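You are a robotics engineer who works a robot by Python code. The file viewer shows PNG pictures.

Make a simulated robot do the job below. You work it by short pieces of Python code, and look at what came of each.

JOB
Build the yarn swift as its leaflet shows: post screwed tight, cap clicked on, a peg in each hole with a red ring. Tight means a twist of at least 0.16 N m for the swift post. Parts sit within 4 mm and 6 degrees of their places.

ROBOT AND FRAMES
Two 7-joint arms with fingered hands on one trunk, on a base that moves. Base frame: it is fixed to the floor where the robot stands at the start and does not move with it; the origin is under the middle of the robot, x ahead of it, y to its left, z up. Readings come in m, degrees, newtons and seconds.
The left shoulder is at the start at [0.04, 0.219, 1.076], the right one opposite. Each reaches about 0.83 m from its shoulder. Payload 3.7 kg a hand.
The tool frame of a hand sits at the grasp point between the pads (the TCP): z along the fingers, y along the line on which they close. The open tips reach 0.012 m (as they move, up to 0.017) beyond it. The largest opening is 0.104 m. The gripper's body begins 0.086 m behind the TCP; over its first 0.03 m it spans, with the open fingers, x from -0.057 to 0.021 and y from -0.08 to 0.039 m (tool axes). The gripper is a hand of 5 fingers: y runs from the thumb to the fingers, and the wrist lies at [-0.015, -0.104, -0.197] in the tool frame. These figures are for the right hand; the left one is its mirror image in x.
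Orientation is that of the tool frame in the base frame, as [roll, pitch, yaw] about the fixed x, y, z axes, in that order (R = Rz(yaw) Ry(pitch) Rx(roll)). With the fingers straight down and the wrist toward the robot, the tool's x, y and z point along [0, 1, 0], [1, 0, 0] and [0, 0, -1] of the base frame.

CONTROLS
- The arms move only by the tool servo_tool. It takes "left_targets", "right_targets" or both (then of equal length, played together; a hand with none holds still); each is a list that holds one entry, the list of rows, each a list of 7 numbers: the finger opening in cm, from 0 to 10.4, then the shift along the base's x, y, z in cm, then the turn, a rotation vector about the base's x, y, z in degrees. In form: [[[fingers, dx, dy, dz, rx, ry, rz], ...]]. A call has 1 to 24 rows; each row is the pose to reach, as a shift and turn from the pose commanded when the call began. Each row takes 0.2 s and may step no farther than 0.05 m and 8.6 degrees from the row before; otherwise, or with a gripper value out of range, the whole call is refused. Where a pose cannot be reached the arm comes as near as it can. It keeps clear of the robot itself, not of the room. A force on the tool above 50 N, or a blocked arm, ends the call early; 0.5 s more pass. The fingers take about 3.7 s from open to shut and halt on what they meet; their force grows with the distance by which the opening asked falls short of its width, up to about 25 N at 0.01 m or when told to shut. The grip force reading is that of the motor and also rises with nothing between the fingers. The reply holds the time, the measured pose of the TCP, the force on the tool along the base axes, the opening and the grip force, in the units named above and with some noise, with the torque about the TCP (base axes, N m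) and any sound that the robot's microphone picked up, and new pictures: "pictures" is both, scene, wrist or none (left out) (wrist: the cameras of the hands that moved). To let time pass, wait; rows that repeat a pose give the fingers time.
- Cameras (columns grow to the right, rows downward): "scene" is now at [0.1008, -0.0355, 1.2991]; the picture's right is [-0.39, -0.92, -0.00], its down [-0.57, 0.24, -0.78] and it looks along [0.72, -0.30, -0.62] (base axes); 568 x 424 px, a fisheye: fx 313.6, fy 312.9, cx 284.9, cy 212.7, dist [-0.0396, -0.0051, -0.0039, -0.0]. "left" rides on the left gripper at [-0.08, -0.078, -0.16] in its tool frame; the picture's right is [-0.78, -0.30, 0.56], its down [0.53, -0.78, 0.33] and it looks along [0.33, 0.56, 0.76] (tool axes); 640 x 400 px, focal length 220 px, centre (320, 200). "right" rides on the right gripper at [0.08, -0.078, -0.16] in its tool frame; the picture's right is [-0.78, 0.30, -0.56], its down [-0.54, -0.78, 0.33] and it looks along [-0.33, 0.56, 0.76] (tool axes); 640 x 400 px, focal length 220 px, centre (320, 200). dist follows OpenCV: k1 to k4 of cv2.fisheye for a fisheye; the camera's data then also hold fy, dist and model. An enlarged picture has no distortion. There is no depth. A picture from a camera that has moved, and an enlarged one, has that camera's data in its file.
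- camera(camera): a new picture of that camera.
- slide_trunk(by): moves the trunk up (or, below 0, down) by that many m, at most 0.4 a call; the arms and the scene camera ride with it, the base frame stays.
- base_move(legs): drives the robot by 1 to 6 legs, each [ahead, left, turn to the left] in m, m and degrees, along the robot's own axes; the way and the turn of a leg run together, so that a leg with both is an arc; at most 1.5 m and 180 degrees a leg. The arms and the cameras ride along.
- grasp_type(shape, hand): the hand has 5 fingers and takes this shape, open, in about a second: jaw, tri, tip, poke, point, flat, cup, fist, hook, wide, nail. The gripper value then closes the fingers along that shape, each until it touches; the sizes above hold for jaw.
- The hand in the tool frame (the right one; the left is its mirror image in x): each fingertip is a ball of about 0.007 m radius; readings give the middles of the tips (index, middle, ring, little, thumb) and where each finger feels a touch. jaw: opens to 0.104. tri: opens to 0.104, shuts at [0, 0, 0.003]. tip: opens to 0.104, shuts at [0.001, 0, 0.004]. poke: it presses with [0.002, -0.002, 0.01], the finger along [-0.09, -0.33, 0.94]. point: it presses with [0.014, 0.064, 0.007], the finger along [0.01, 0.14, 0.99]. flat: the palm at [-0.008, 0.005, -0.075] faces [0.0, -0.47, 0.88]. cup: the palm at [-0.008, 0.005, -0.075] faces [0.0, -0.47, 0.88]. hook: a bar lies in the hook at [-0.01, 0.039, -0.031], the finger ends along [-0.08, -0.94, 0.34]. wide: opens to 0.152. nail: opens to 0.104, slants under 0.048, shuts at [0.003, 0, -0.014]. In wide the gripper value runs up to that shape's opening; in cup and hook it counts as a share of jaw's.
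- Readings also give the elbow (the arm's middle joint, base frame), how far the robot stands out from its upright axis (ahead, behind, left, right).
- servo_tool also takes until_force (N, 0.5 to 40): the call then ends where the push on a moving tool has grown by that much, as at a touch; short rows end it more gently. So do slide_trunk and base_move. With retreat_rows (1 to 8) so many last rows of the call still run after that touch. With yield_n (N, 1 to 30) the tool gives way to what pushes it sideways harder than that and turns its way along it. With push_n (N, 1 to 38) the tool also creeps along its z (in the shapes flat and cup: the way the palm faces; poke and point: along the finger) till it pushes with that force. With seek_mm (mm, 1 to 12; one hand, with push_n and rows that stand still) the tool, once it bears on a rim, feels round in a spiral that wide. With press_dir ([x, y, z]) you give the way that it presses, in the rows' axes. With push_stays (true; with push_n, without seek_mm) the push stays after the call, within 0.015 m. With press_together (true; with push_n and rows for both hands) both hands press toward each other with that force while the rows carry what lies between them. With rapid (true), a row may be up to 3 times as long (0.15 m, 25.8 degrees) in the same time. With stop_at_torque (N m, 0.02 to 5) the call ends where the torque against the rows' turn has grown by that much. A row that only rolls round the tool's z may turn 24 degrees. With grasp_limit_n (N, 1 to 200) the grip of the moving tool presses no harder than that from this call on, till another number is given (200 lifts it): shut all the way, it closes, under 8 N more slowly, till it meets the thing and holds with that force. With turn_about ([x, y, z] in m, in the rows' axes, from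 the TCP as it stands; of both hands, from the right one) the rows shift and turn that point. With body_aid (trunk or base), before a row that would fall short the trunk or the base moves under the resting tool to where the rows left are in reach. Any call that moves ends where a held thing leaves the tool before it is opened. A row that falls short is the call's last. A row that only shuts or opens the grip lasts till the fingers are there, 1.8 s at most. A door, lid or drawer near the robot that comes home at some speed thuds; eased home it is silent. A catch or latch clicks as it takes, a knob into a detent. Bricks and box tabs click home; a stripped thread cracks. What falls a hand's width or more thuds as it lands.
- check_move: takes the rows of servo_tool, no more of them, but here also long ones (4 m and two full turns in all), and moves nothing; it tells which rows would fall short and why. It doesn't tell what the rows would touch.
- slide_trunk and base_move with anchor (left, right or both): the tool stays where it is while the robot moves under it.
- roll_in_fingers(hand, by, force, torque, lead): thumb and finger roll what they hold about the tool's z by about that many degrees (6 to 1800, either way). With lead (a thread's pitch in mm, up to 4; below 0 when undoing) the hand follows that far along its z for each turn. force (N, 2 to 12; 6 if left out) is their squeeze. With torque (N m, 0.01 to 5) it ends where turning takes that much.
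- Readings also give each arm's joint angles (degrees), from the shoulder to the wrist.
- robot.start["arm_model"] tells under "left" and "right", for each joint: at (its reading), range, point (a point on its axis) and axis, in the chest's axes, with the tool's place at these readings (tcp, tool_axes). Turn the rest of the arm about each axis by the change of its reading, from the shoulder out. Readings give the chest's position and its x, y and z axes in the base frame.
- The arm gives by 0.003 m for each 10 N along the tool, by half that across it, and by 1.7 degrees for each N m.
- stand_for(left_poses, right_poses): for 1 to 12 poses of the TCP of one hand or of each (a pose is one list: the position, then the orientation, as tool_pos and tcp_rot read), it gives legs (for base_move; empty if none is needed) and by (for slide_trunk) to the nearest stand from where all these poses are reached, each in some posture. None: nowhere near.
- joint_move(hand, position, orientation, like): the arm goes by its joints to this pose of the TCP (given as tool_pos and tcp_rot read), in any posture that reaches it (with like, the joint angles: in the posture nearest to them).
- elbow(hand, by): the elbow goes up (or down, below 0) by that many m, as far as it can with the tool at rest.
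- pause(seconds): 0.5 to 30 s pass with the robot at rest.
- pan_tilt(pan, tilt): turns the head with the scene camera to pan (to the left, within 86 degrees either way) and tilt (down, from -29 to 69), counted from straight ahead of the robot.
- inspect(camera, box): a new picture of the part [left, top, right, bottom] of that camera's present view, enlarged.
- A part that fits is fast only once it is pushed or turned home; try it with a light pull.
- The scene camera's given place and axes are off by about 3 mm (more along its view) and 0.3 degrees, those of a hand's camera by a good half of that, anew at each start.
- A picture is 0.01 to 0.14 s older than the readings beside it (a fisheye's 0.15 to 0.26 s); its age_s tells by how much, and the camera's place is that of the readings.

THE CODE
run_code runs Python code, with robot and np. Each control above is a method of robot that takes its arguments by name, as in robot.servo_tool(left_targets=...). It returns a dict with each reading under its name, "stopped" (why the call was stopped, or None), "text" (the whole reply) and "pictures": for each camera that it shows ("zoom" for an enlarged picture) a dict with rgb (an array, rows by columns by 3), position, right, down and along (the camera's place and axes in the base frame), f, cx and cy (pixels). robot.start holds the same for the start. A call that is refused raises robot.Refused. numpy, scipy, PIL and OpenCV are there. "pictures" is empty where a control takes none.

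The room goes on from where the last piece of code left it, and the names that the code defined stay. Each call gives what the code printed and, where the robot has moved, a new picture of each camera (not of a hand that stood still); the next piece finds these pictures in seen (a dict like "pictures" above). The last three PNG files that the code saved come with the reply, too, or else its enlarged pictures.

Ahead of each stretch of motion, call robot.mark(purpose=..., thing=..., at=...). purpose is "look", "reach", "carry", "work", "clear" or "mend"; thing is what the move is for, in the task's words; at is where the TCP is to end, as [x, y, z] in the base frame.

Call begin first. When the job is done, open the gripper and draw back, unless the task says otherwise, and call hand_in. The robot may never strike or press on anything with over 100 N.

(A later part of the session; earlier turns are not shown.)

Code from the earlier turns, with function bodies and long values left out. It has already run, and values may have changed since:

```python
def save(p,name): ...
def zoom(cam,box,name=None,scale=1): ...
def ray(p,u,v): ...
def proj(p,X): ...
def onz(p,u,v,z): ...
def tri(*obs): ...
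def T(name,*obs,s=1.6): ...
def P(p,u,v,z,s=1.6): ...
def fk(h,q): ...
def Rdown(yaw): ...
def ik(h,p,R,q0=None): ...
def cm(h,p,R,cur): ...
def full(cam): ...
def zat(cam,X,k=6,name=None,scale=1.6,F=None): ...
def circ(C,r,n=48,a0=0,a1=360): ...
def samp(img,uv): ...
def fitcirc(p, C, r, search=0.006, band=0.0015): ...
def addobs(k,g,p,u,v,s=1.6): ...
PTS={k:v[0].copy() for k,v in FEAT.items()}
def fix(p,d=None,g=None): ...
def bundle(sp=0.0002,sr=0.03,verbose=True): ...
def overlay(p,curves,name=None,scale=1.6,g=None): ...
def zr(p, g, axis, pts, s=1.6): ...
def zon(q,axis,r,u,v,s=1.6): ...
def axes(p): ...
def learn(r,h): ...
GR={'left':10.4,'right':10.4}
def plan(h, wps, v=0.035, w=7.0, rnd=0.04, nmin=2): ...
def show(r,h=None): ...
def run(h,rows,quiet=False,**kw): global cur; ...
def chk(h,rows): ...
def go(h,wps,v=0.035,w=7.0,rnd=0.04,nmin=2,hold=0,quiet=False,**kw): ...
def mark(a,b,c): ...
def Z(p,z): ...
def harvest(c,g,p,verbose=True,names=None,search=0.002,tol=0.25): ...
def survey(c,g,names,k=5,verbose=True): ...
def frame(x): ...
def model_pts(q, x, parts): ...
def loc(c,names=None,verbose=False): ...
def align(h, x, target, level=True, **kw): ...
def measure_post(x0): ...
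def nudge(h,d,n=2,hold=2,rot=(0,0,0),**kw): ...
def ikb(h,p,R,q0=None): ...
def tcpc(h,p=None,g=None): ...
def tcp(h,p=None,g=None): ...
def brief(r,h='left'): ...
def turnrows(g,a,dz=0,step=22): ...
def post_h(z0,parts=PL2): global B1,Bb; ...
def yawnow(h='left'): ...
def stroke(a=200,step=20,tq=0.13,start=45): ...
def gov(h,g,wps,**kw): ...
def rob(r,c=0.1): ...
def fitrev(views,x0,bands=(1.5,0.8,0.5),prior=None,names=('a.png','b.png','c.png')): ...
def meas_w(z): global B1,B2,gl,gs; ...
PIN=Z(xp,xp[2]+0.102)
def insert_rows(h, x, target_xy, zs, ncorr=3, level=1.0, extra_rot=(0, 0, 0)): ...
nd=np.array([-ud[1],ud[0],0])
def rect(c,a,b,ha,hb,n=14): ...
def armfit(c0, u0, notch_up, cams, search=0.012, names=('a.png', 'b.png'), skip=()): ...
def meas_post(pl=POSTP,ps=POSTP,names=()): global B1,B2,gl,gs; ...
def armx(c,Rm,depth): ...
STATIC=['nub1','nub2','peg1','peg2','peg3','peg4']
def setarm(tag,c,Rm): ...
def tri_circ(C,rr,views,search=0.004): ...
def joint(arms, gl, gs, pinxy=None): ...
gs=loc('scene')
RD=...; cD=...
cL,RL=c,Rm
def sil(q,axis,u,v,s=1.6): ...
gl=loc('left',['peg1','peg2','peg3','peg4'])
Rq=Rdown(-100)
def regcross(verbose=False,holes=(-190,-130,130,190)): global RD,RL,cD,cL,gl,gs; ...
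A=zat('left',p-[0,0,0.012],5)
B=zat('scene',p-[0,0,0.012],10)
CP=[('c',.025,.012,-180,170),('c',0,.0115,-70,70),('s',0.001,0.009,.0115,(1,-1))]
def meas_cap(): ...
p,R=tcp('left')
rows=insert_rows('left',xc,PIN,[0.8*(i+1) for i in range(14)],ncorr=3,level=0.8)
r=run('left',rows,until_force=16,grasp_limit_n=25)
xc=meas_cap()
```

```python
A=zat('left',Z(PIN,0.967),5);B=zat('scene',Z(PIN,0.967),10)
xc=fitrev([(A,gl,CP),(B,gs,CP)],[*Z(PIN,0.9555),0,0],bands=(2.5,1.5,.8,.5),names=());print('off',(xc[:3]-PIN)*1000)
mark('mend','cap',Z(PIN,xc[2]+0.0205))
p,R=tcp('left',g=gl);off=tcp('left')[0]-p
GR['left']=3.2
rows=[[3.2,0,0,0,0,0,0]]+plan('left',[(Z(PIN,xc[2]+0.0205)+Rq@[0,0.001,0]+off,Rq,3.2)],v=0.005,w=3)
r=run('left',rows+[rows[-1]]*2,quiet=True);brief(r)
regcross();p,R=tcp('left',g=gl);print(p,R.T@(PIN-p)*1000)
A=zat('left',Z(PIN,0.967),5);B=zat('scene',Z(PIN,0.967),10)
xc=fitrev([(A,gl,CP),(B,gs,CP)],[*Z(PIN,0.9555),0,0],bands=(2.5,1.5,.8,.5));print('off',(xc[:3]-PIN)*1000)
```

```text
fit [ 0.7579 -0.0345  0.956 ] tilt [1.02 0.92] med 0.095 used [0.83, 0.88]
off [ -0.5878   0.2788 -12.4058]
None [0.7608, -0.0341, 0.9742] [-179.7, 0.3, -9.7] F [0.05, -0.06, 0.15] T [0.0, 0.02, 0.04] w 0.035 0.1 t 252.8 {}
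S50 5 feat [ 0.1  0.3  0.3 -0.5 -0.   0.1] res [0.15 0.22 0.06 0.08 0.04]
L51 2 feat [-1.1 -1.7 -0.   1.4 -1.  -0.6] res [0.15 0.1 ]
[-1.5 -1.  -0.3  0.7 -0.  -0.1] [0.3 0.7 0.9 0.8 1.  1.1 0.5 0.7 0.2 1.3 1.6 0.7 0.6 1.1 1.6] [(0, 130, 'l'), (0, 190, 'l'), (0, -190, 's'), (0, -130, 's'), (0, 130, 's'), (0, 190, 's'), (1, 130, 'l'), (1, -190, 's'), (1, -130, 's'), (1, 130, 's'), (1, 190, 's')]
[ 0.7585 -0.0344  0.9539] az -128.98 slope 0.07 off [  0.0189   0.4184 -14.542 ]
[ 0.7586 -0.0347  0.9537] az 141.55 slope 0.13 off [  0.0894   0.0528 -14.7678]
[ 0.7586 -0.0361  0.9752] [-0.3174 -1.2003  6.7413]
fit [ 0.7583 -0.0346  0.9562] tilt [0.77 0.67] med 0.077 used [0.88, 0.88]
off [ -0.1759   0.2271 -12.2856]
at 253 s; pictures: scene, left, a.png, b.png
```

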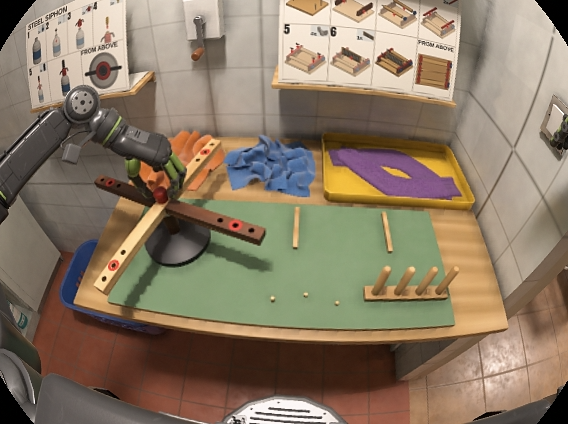

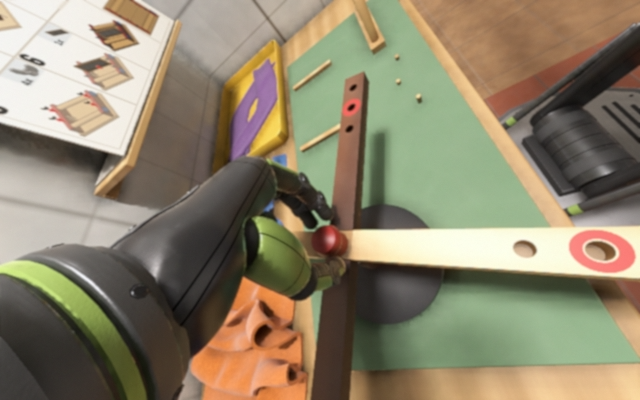

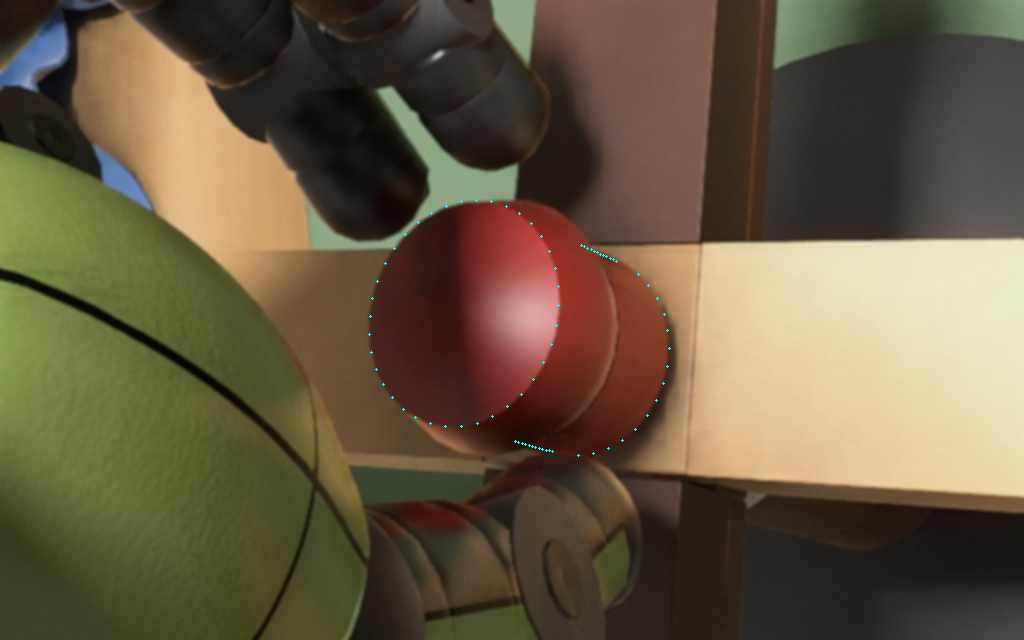

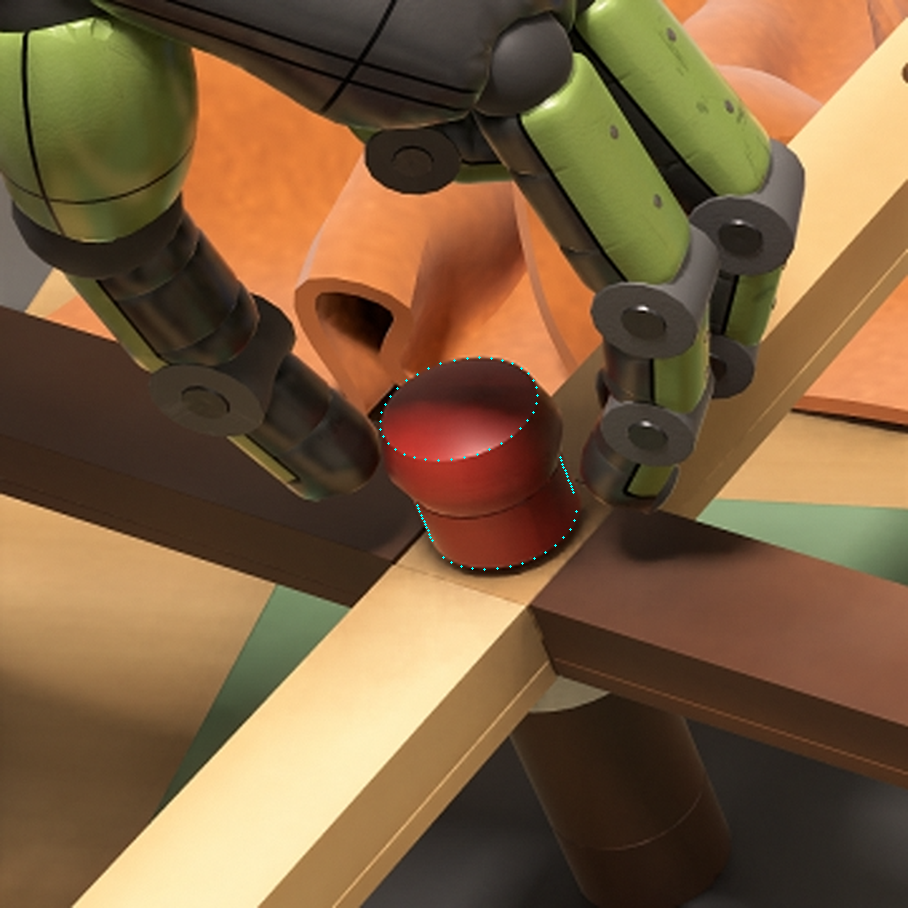

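```python
mark('work','cap',Z(PIN,0.977))
r=run('left',[[0,0,0,0,0,0,0]],quiet=True,grasp_limit_n=10);brief(r)
r=run('left',[[0,0,0,0.05*(i+1),0,0,0] for i in range(8)],until_force=2.5)
A=zat('left',Z(PIN,0.967),5);B=zat('scene',Z(PIN,0.967),10);regcross()
xc=fitrev([(A,gl,CP),(B,gs,CP)],[*Z(PIN,0.956),0,0],bands=(2.5,1.5,.8,.5),names=());print('off',(xc[:3]-PIN)*1000)
# peg geometry
PG=zat('scene',PTS['peg1']-[0,0,0.045],7)
print(zon(fix(PG,g=gs),PTS['peg1'],0.008,0,0))
overlay(PG,[circ(Z(PTS['peg1'],z),rr,30) for z,rr in ((0.9324,.005),(0.9264,.008),(0.8474,.008))],'a.png',g=gs);
```

```text
None [0.7609, -0.0345, 0.9743] [-179.7, 0.2, -9.7] F [0.02, -0.6, -0.07] T [0.04, 0.01, 0.02] w 0.0203 7.1 t 254.6 {}
left_tool_pos: [0.7602, -0.0344, 0.9753]
left_tcp_rot: [-179.7, 0.2, -9.7]
left_force: [-0.3, 0.2, 0.0]
left_torque: [0.03, -0.03, 0.05]
left_grip_width: 0.0193
left_gripper_force: 9.0
left_shape: tri
left_fingertips: [[-0.0092, 0.0148, 0.0042], [0.0083, 0.0137, 0.0035], [0.0252, -0.0049, -0.066], [0.0375, -0.0061, -0.0707], [-0.0003, -0.0215, 0.002]]
left_touch: [[-0.0083, 0.01, 0.0028], [0.0068, 0.0091, 0.0028], -, -, [-0.0004, -0.0168, 0.0033]]
left_joint angles: [82.2, 63.9, -74.9, 92.5, 115.0, -74.3, -51.0]
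left_elbow: [0.5954, 0.2761, 1.1328]
left joints allow a turn about the tool's z of: [130.0, -220.0]
stopped in row 8 (left hand): the force on the tool changed by as much as was asked; the commanded pose now lies on the row's line, as far along as the tool got
S52 6 feat [-0.1  0.1  0.2 -0.6 -0.2  0.1] res [0.1  0.21 0.1  0.05 0.12 0.03]
L53 2 feat [-0.3 -1.5 -0.2  1.2 -0.2 -0.2] res [0.15 0.11]
[-1.1 -0.9 -0.   0.8  0.5  0.4] [0.5 0.7 0.9 0.9 1.1 1.2 0.4 0.7 0.3 1.1 1.5 1.1 0.9 1.2 1.4] [(0, 130, 'l'), (0, 190, 'l'), (0, -190, 's'), (0, -130, 's'), (0, 130, 's'), (0, 190, 's'), (1, 130, 'l'), (1, -190, 's'), (1, -130, 's'), (1, 130, 's'), (1, 190, 's')]
[ 0.7586 -0.0343  0.9539] az -128.98 slope 0.1 off [  0.0592   0.4734 -14.5079]
[ 0.7586 -0.0347  0.9538] az 141.54 slope 0.16 off [  0.1271   0.1065 -14.7022]
fit [ 0.7582 -0.0346  0.9563] tilt [0.49 1.  ] med 0.087 used [0.9, 0.9]
off [ -0.3472   0.1914 -12.1406]
0.9818201955246504
at 257 s; pictures: scene, left, a.png
```

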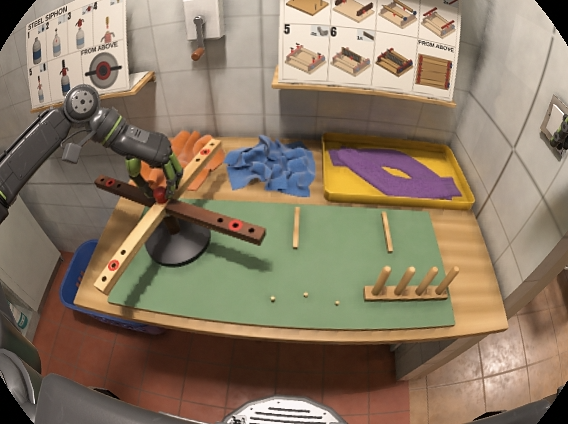

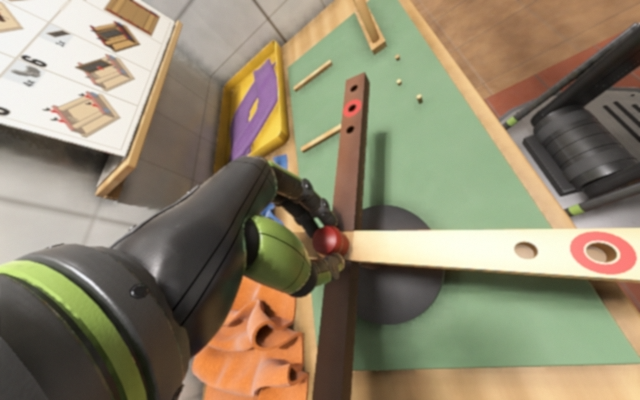

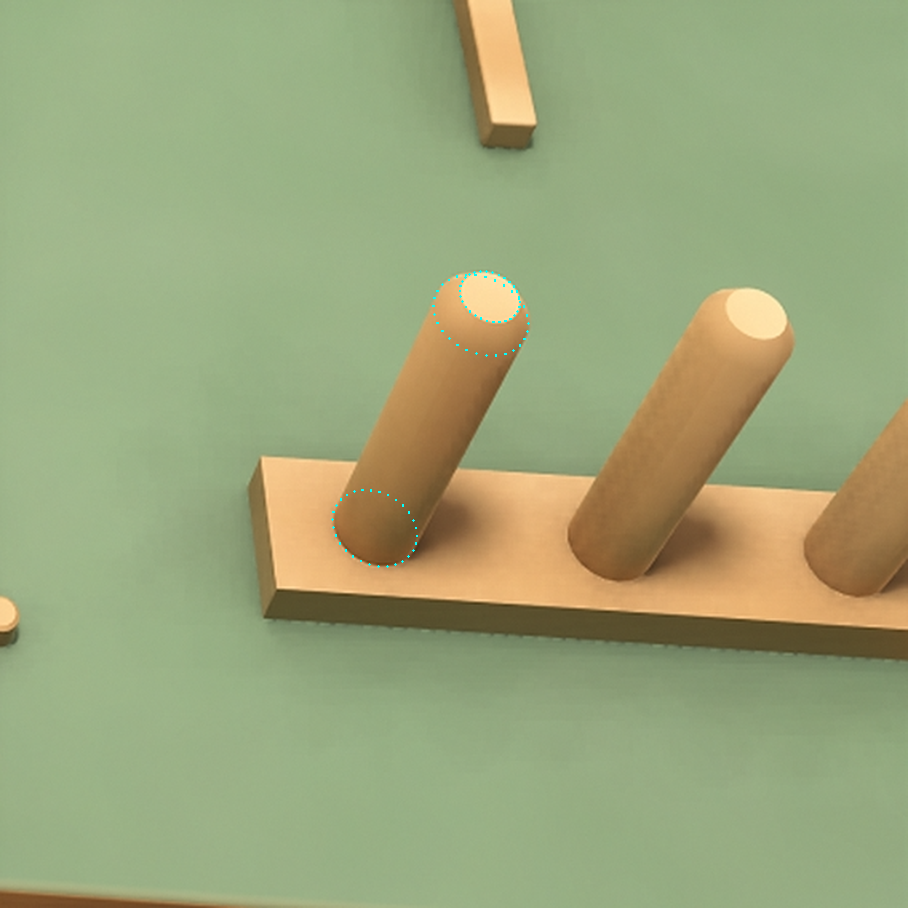

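```python
def peg_in_tool(k):
    p,R=tcp('left');X=PTS[k];A=zat('left',X-[0,0,0.035],3)
    x=fitrev([(A,'X',[('c',0,.005,-180,170),('s',-.08,-.01,.008,(1,-1)),('c',-.085,.008,-70,70)])],[*X,0,0],bands=(4,2.5,1.5,.8,.5),prior=[1,1,.003,.01,.01],names=('a.png',))
    print('peg top in tool',R.T@(x[:3]-p)*1000);return x
p,R=tcp('left');Rg=Rdown(-48);X=PTS['peg1']
mark('clear','cap',Z(p,1.01))
r=run('left',[[3.6,0,0,0,0,0,0]],quiet=True);brief(r)
mark('reach','peg',Z(X,0.893))
r=go('left',[(Z(p,1.022),None,3.6),(Z(p+(X-p)*0.6,1.015),Rdown(-68),3.4),(Z(X,0.985),Rg,3.2),(Z(X,0.952),None,3.2)],v=0.034,rnd=0.03,hold=3,quiet=True);brief(r);print(r['left_elbow'],r['left_joint angles'])
x=peg_in_tool('peg1')
```

```text
None [0.7599, -0.0343, 0.9753] [-179.7, 0.2, -9.8] F [0.24, -0.06, 0.08] T [0.01, 0.02, -0.01] w 0.0369 0.1 t 257.9 {}
None [0.5112, -0.3772, 0.9521] [179.9, 0.1, 41.7] F [0.16, -0.35, -0.14] T [0.0, -0.01, -0.01] w 0.0328 0.0 t 262.0 {}
[0.6312, -0.0546, 1.162] [92.1, 1.4, -91.4, 109.9, 54.5, -83.9, 85.7]
fit [ 0.5087 -0.3779  0.9325] tilt [-0.25  0.79] med 0.107 used [0.86]
peg top in tool [ 1.6614 -1.8379 19.9586]
at 262 s; pictures: scene, left, a.png
```

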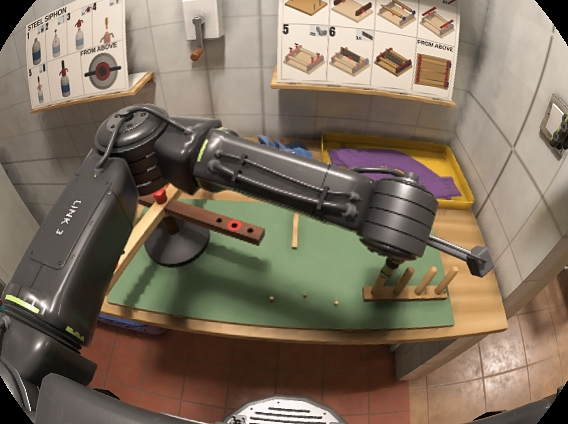

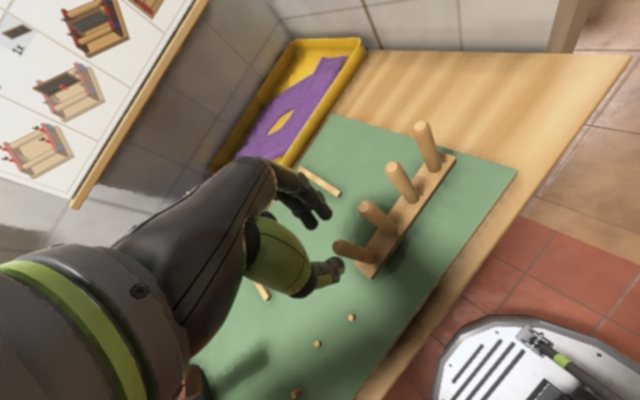

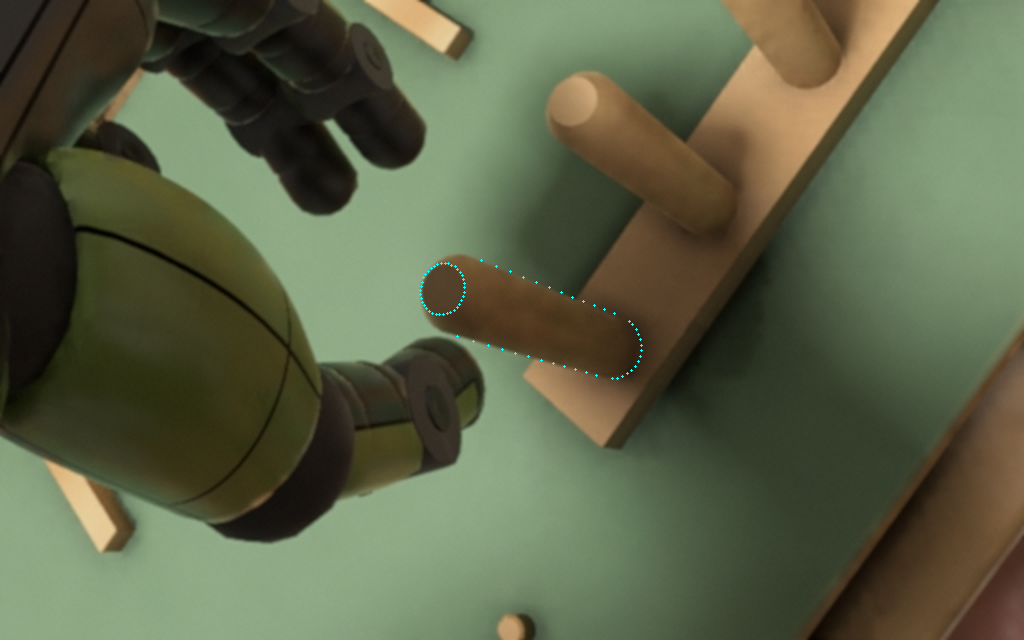

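```python
def take_peg(x,Rg):
    g=x[:3]+frame(x)@[0,0,-0.043]
    r=go('left',[(Z(g,0.93),Rg,3.0),(Z(g,0.893),Rg,2.5)],v=0.015,rnd=0.005,quiet=True);brief(r)
    assert not r['stopped']
    r=run('left',[[0,0,0,0,0,0,0]]*2,grasp_limit_n=10,quiet=True);brief(r);print(r.get('left_touch'),r['left_fingertips']);return r
r=take_peg(x,Rg)
x=peg_in_tool('peg1')
```

```text
None [0.5091, -0.3733, 0.8926] [179.7, -0.3, 42.0] F [-0.9, -0.3, 0.1] T [-0.04, 0.02, -0.01] w 0.0262 0.1 t 263.7 {}
None [0.5093, -0.3733, 0.8925] [179.9, -0.4, 42.1] F [0.0, -0.24, 0.21] T [0.02, 0.01, 0.03] w 0.0073 7.8 t 265.6 {}
[[-0.0059, 0.0064, 0.004], [0.0039, 0.0063, 0.0037], None, None, [-0.0008, -0.008, 0.0034]] [[-0.009, 0.0098, 0.0031], [0.0077, 0.0087, 0.0028], [0.0255, -0.0065, -0.0625], [0.036, -0.0084, -0.068], [0.0006, -0.0133, 0.0031]]
fit [ 0.5087 -0.3764  0.9319] tilt [0.31 0.47] med 0.082 used [0.79]
peg top in tool [ -1.3857  -0.1297 -40.0386]
at 266 s; pictures: scene, left, a.png
```

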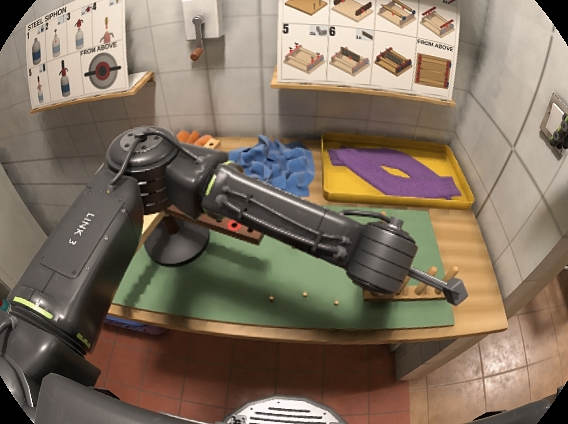

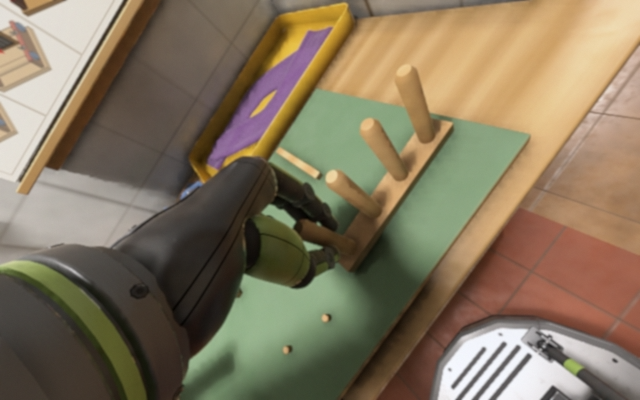

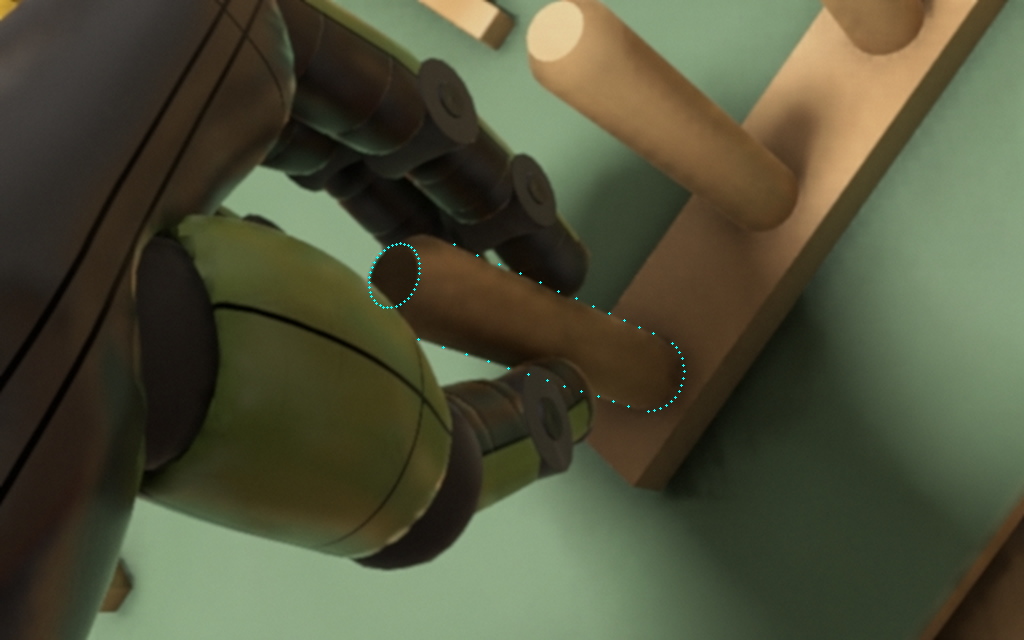

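```python
def carry_peg(H,yaw,zc=1.065,zh=1.022):
    p,R=tcp('left');mark('carry','peg',Z(H,1.0))
    r=go('left',[(p+[0,0,0.018],None,0)],v=0.006,quiet=True,until_force=5);brief(r)
    assert not r['stopped'] and r['left_grip_width']>0.004
    Rh=Rdown(yaw);t=Z(H,zh)-Rh@[-0.001,-0.0005,0]
    r=go('left',[(Z(p+(t-p)*0.06,0.99),None,0),(Z(p+(t-p)*0.3,zc),None,0),(Z(t,zc-0.005),Rh,0),(t,None,0)],v=0.04,rnd=0.035,hold=3,quiet=True);brief(r);print(r['left_elbow'],r['left_joint angles'],'left_mean force' in r);return r
def go(h,wps,v=0.035,w=7.0,rnd=0.04,nmin=2,hold=0,quiet=False,**kw):
    rows=plan(h,wps,v,w,rnd,nmin)
    while len(rows)+hold>24 and v<0.046: v*=1.03;w=min(w*1.03,8);rows=plan(h,wps,v,w,rnd,nmin)
    rows+= [rows[-1]]*min(hold,24-len(rows))
    assert chk(h,rows)
    return run(h,rows,quiet,**kw)
STATIC.remove('peg1')
H=cD+RD@[-0.16,0,0];print(H)
r=carry_peg(H,-80)
p,R=tcp('left');A=zat('left',p-[0,0,0.03],3,'a.png');B=zat('scene',p-[0,0,0.025],8,'b.png')
```

```text
[0.8592 0.0901 0.9537]
None [0.5105, -0.3747, 0.9113] [179.8, -0.3, 42.0] F [-0.3, -0.4, -0.1] T [0.0, -0.01, -0.01] w 0.0079 9.9 t 267.1 {}
None [0.8626, 0.0901, 1.0203] [-179.8, 0.1, 10.4] F [-0.07, -0.13, -0.3] T [-0.01, -0.02, 0.0] w 0.0065 9.8 t 272.3 {}
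[0.5862, 0.2819, 1.151] [86.9, 65.7, -70.4, 66.3, 112.3, -83.8, -55.1] True
at 272 s; pictures: scene, left, a.png, b.png
```

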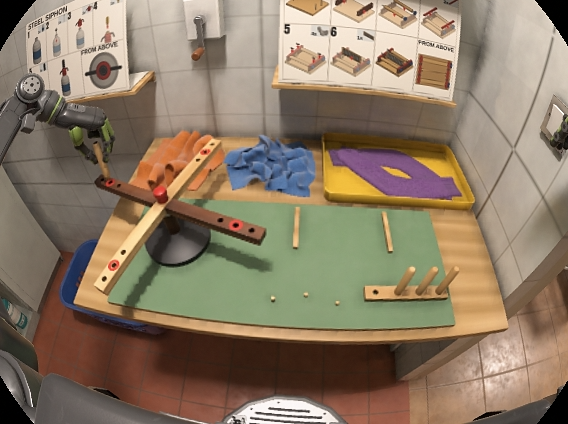

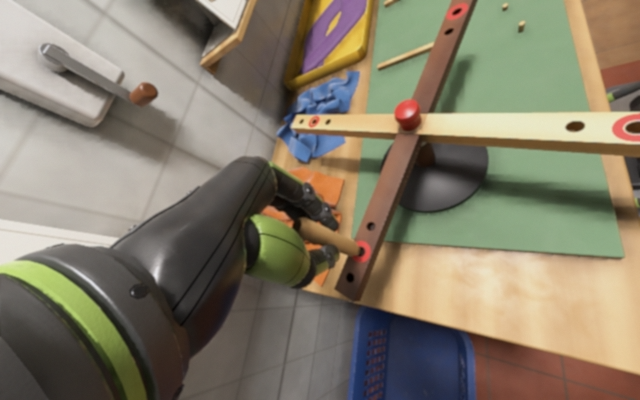

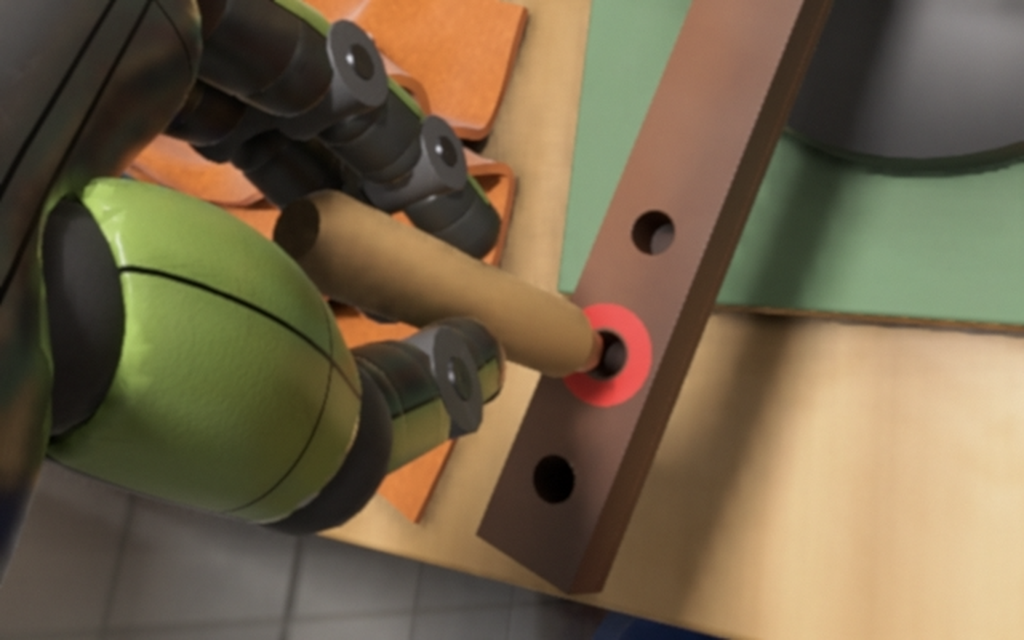

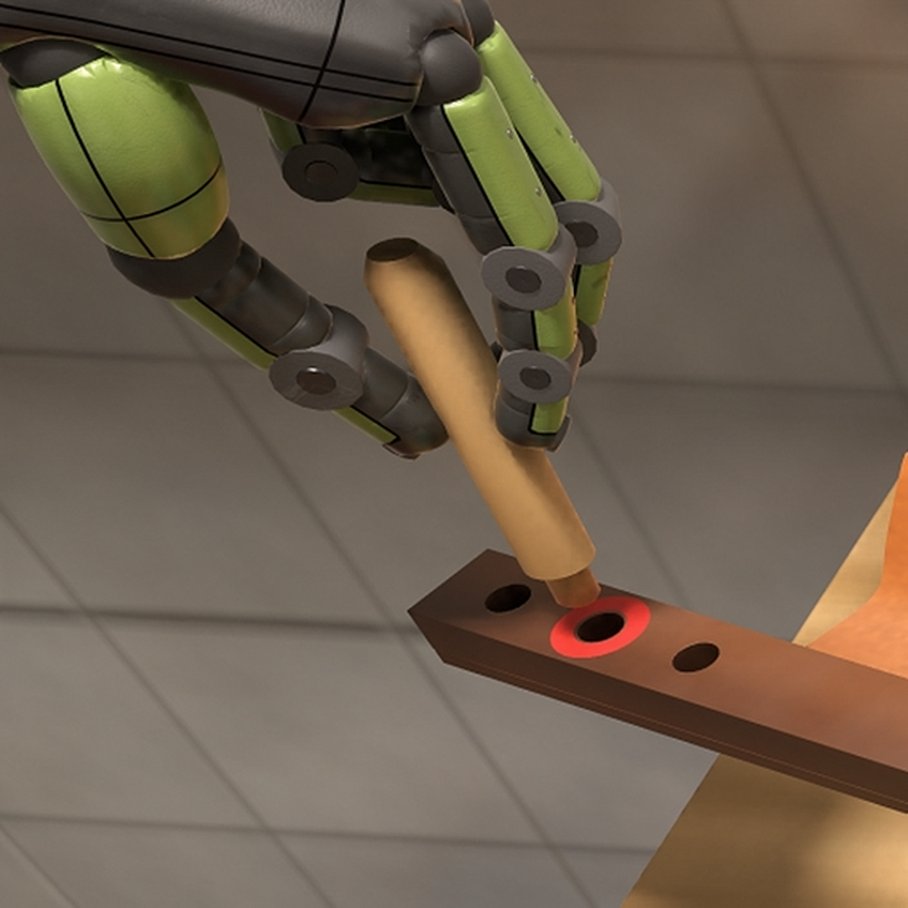

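```python
PGL=[('c',.097,.005,-60,200),('s',.016,.04,.008,(1,-1)),('s',.06,.088,.008,(1,)),('s',.065,.08,.008,(-1,)),('c',.012,.008,-80,80)]
PGS=[('c',.097,.005,-180,170),('s',.014,.04,.008,(1,-1)),('s',.07,.089,.008,(1,-1)),('c',.012,.008,-80,80),('s',.003,.007,.005,(1,-1))]
def meas_peg(arm,s,hz=0.057):
    regcross();c_,R_=(cD,RD) if arm=='D' else (cL,RL);H=c_+R_@[s,0,0]
    p,R=tcp('left',g=gl);A=zat('left',p-[0,0,0.03],3);B=zat('scene',p-[0,0,0.022],7)
    try:
        hs=[tri_circ(c_+R_@[s+d,0,0],0.0053,[(A,gl),(B,gs)],search=0.002) for d in (-0.03,0.03)];H2=(hs[0][0]+hs[1][0])/2;print('hole',H,H2,hs[0][1],hs[1][1])
        if np.linalg.norm(H2-H)<0.001: H=(H+H2)/2
    except Exception as e: print('no local holes',e)
    x=fitrev([(A,gl,PGL),(B,gs,PGS)],[*(p+R@[-0.001,-0.0005,hz]),0,0],bands=(3.5,2.5,1.5,.8,.5));print('off',(x[:3]-H)*1000,'in tool',R.T@(x[:3]-p)*1000)
    return x,H
def tri_circ(C,rr,views,search=0.004):
    obs=[]
    for p_,g in views:
        q=fix(p_,g=g);o=fitcirc(q,C,rr,search=search,band=0.001);obs.append((q,*proj(q,o[0])))
    return tri(*obs)
x,H=meas_peg('D',-0.16)
```

```text
S54 5 feat [ 0.2  0.4  0.2 -0.4 -0.1  0.2] res [0.13 0.15 0.07 0.06 0.08]
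L55 no features
[-1.3 -0.7 -0.  -0.   0.8 -0.1] [0.4 1.  1.  0.7 0.7 0.7 1.1 0.2 0.1 0.9 0.4 0.4 0.7 0.9 1.8 1.9] [(0, -190, 'l'), (0, -130, 'l'), (0, 130, 'l'), (0, -190, 's'), (0, -130, 's'), (0, 130, 's'), (0, 190, 's'), (1, -190, 'l'), (1, -130, 'l'), (1, 130, 'l'), (1, -190, 's'), (1, -130, 's'), (1, 130, 's'), (1, 190, 's')]
[ 0.7589 -0.0344  0.9536] az -128.92 slope 0.0 off [  0.4481   0.4337 -14.8507]
[ 0.7587 -0.0347  0.9536] az 141.48 slope 0.09 off [  0.1974   0.073  -14.9045]
hole [0.8595 0.0901 0.9536] [0.8594 0.09   0.9537] [0. 0.] [0. 0.]
fit [0.8598 0.0907 0.9634] tilt [2.87 1.21] med 0.073 used [0.8, 0.94]
off [0.3246 0.6496 9.7112] in tool [-1.4393 -1.872  58.0598]
at 272 s; pictures: a.png, b.png
```

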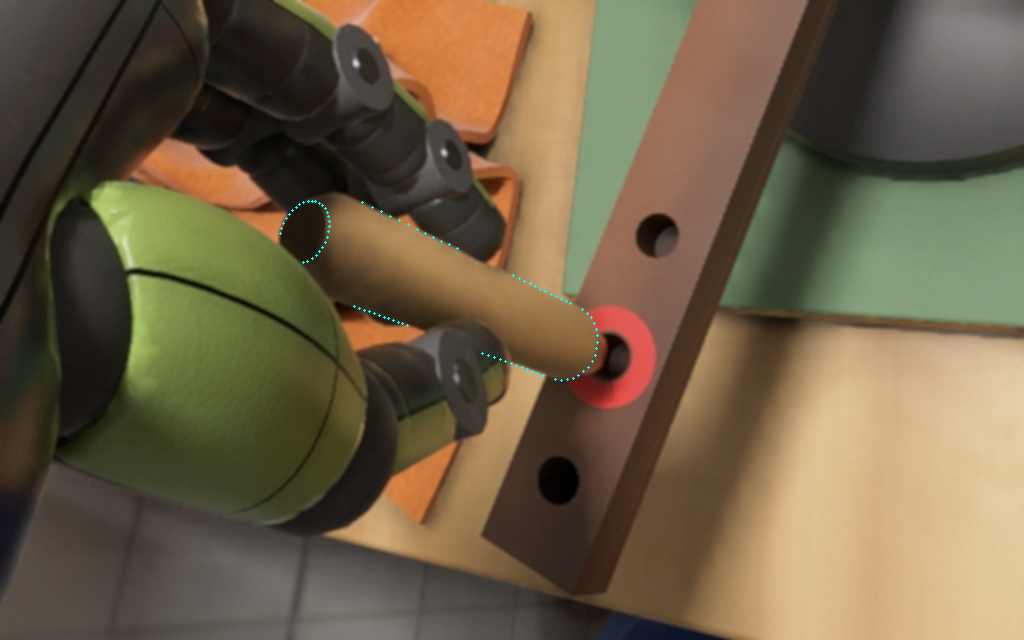

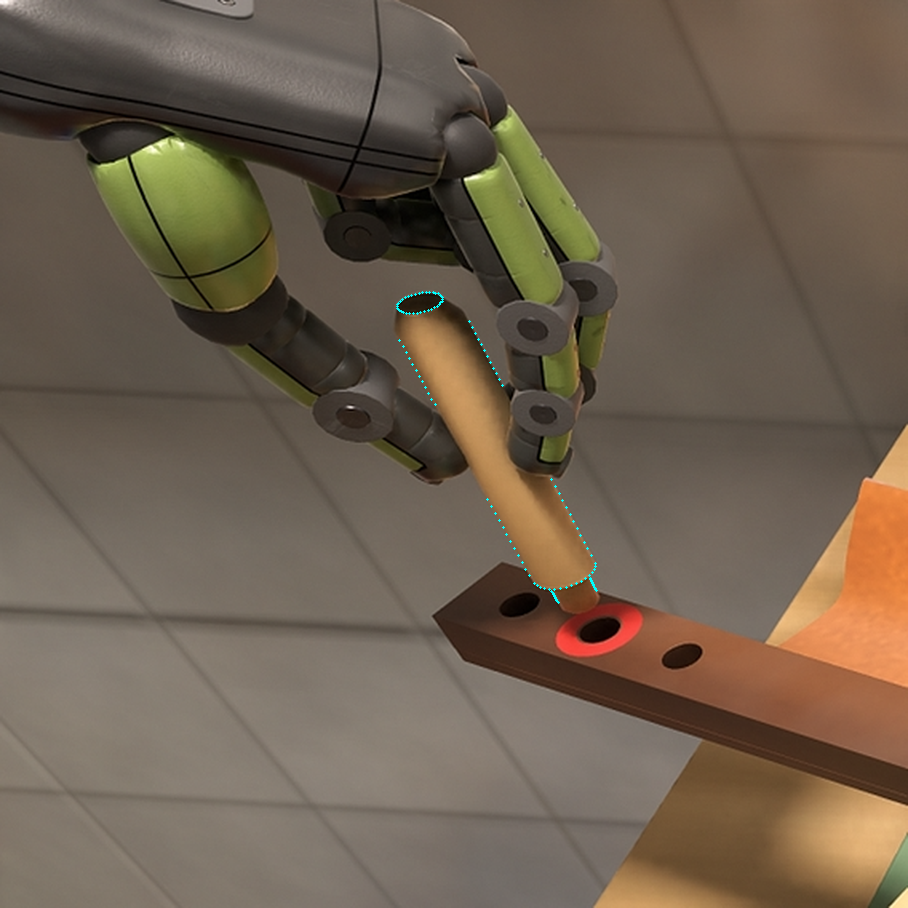

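```python
def to_mouth(x,H,gap=1.5):
    d=(x[2]-H[2])*1000-gap
    r=run('left',insert_rows('left',x,H,[d*.3,d*.7,d,d,d],ncorr=3),quiet=True);brief(r)
to_mouth(x,H)
x,H=meas_peg('D',-0.16)
```

```text
None [0.8607, 0.0931, 1.0125] [177.2, -0.6, 9.9] F [-0.37, -0.42, -0.99] T [0.02, -0.03, -0.02] w 0.0065 10.0 t 273.4 {}
S56 5 feat [ 0.2  0.4  0.2 -0.3 -0.1  0.3] res [0.1  0.1  0.08 0.06 0.08]
L57 1 feat [-0.4 -0.4 -0.1  0.5 -0.3 -0.8] res [0.01]
[-2.3 -0.3  0.4  0.2  1.1  0.3] [1.  0.3 0.7 1.2 0.5 0.7 1.  1.1 0.5 0.2 1.  0.3 0.7 0.7 1.4 1.4 1.5] [(0, -190, 'l'), (0, -130, 'l'), (0, 130, 'l'), (0, -190, 's'), (0, -130, 's'), (0, 130, 's'), (0, 190, 's'), (1, -190, 'l'), (1, -130, 'l'), (1, 130, 'l'), (1, -190, 's'), (1, -130, 's'), (1, 130, 's'), (1, 190, 's')]
[ 0.7588 -0.0344  0.9538] az -128.94 slope 0.02 off [  0.3314   0.4011 -14.6372]
[ 0.7586 -0.0348  0.9537] az 141.48 slope 0.11 off [  0.1045   0.0243 -14.7249]
hole [0.8594 0.09   0.9538] [0.8595 0.0899 0.9535] [0.0001 0.0001] [0. 0.]
fit [0.859  0.0892 0.955 ] tilt [-0.1   0.43] med 0.083 used [0.9, 0.94]
off [-0.4717 -0.8368  1.3766] in tool [-1.1871 -1.3347 58.7159]
at 273 s; pictures: scene, left, a.png, b.png
```

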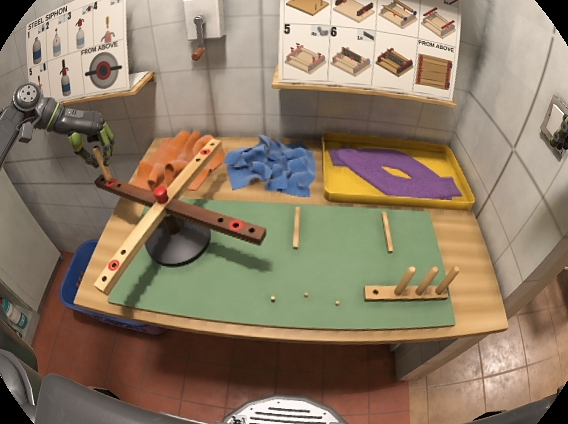

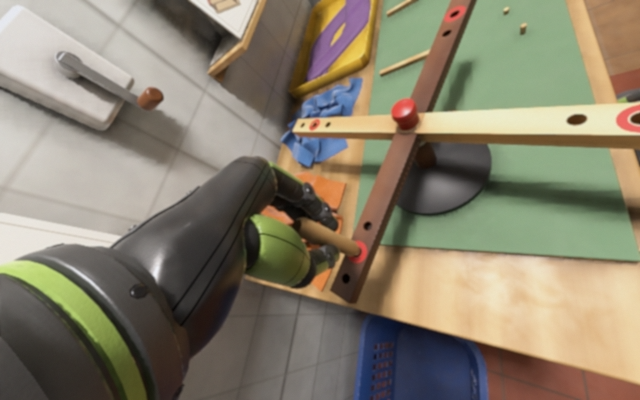

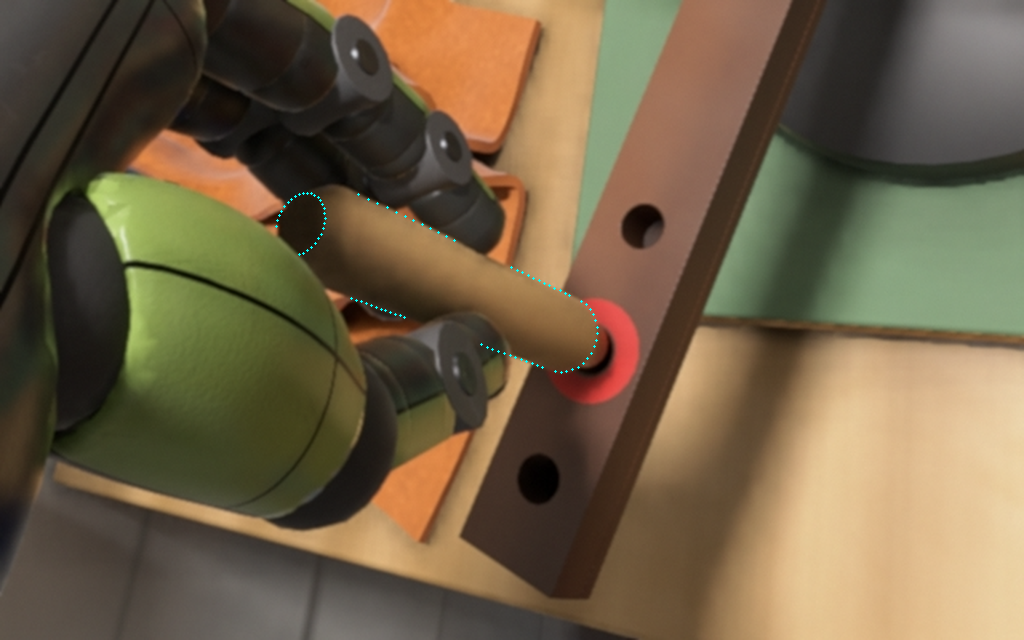

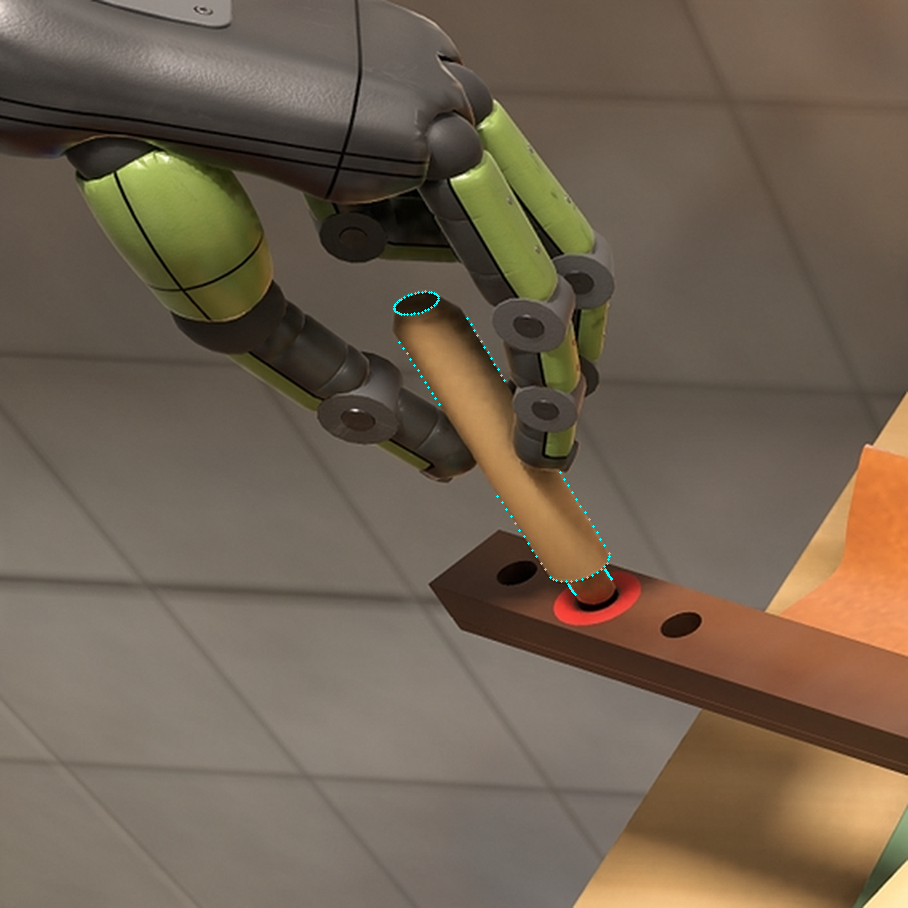

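```python
def push_in(x,H,extra=0.3):
    d=(x[2]-H[2])*1000+12+extra
    zs=[0.5,1.5,3,4.5,6.5,8.5,10.5,(10.5+d)/2,d,d,d]
    r=run('left',insert_rows('left',x,H,zs,ncorr=1,level=0.5),quiet=True,until_force=3);brief(r);return r
r=push_in(x,H)
x,H=meas_peg('D',-0.16)
```

```text
None [0.8615, 0.096, 1.0006] [177.2, -0.6, 10.0] F [0.02, 0.55, 0.11] T [0.0, 0.03, -0.01] w 0.007 10.4 t 275.8 {}
S58 5 feat [ 0.1  0.5  0.2 -0.3 -0.2  0.1] res [0.11 0.12 0.09 0.08 0.11]
L59 no features
[-0.7 -1.3  0.2 -0.4  1.  -0.2] [0.5 0.9 0.9 0.9 0.9 0.7 0.9 0.3 0.4 0.8 0.4 0.7 0.6 1.  2.  1.9] [(0, -190, 'l'), (0, -130, 'l'), (0, 130, 'l'), (0, -190, 's'), (0, -130, 's'), (0, 130, 's'), (0, 190, 's'), (1, -190, 'l'), (1, -130, 'l'), (1, 130, 'l'), (1, -190, 's'), (1, -130, 's'), (1, 130, 's'), (1, 190, 's')]
[ 0.759  -0.0343  0.9537] az -128.73 slope 0.07 off [  0.4924   0.5297 -14.7938]
[ 0.7587 -0.0347  0.9536] az 141.63 slope 0.09 off [  0.1924   0.1456 -14.862 ]
hole [0.8591 0.0905 0.9535] [0.8591 0.0905 0.9536] [0. 0.] [0. 0.]
fit [0.859  0.0911 0.943 ] tilt [-0.54  0.38] med 0.08 used [0.9, 0.94]
off [ -0.1327   0.5505 -10.5353] in tool [-1.5052 -1.2853 58.2882]
at 276 s; pictures: scene, left, a.png, b.png
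```

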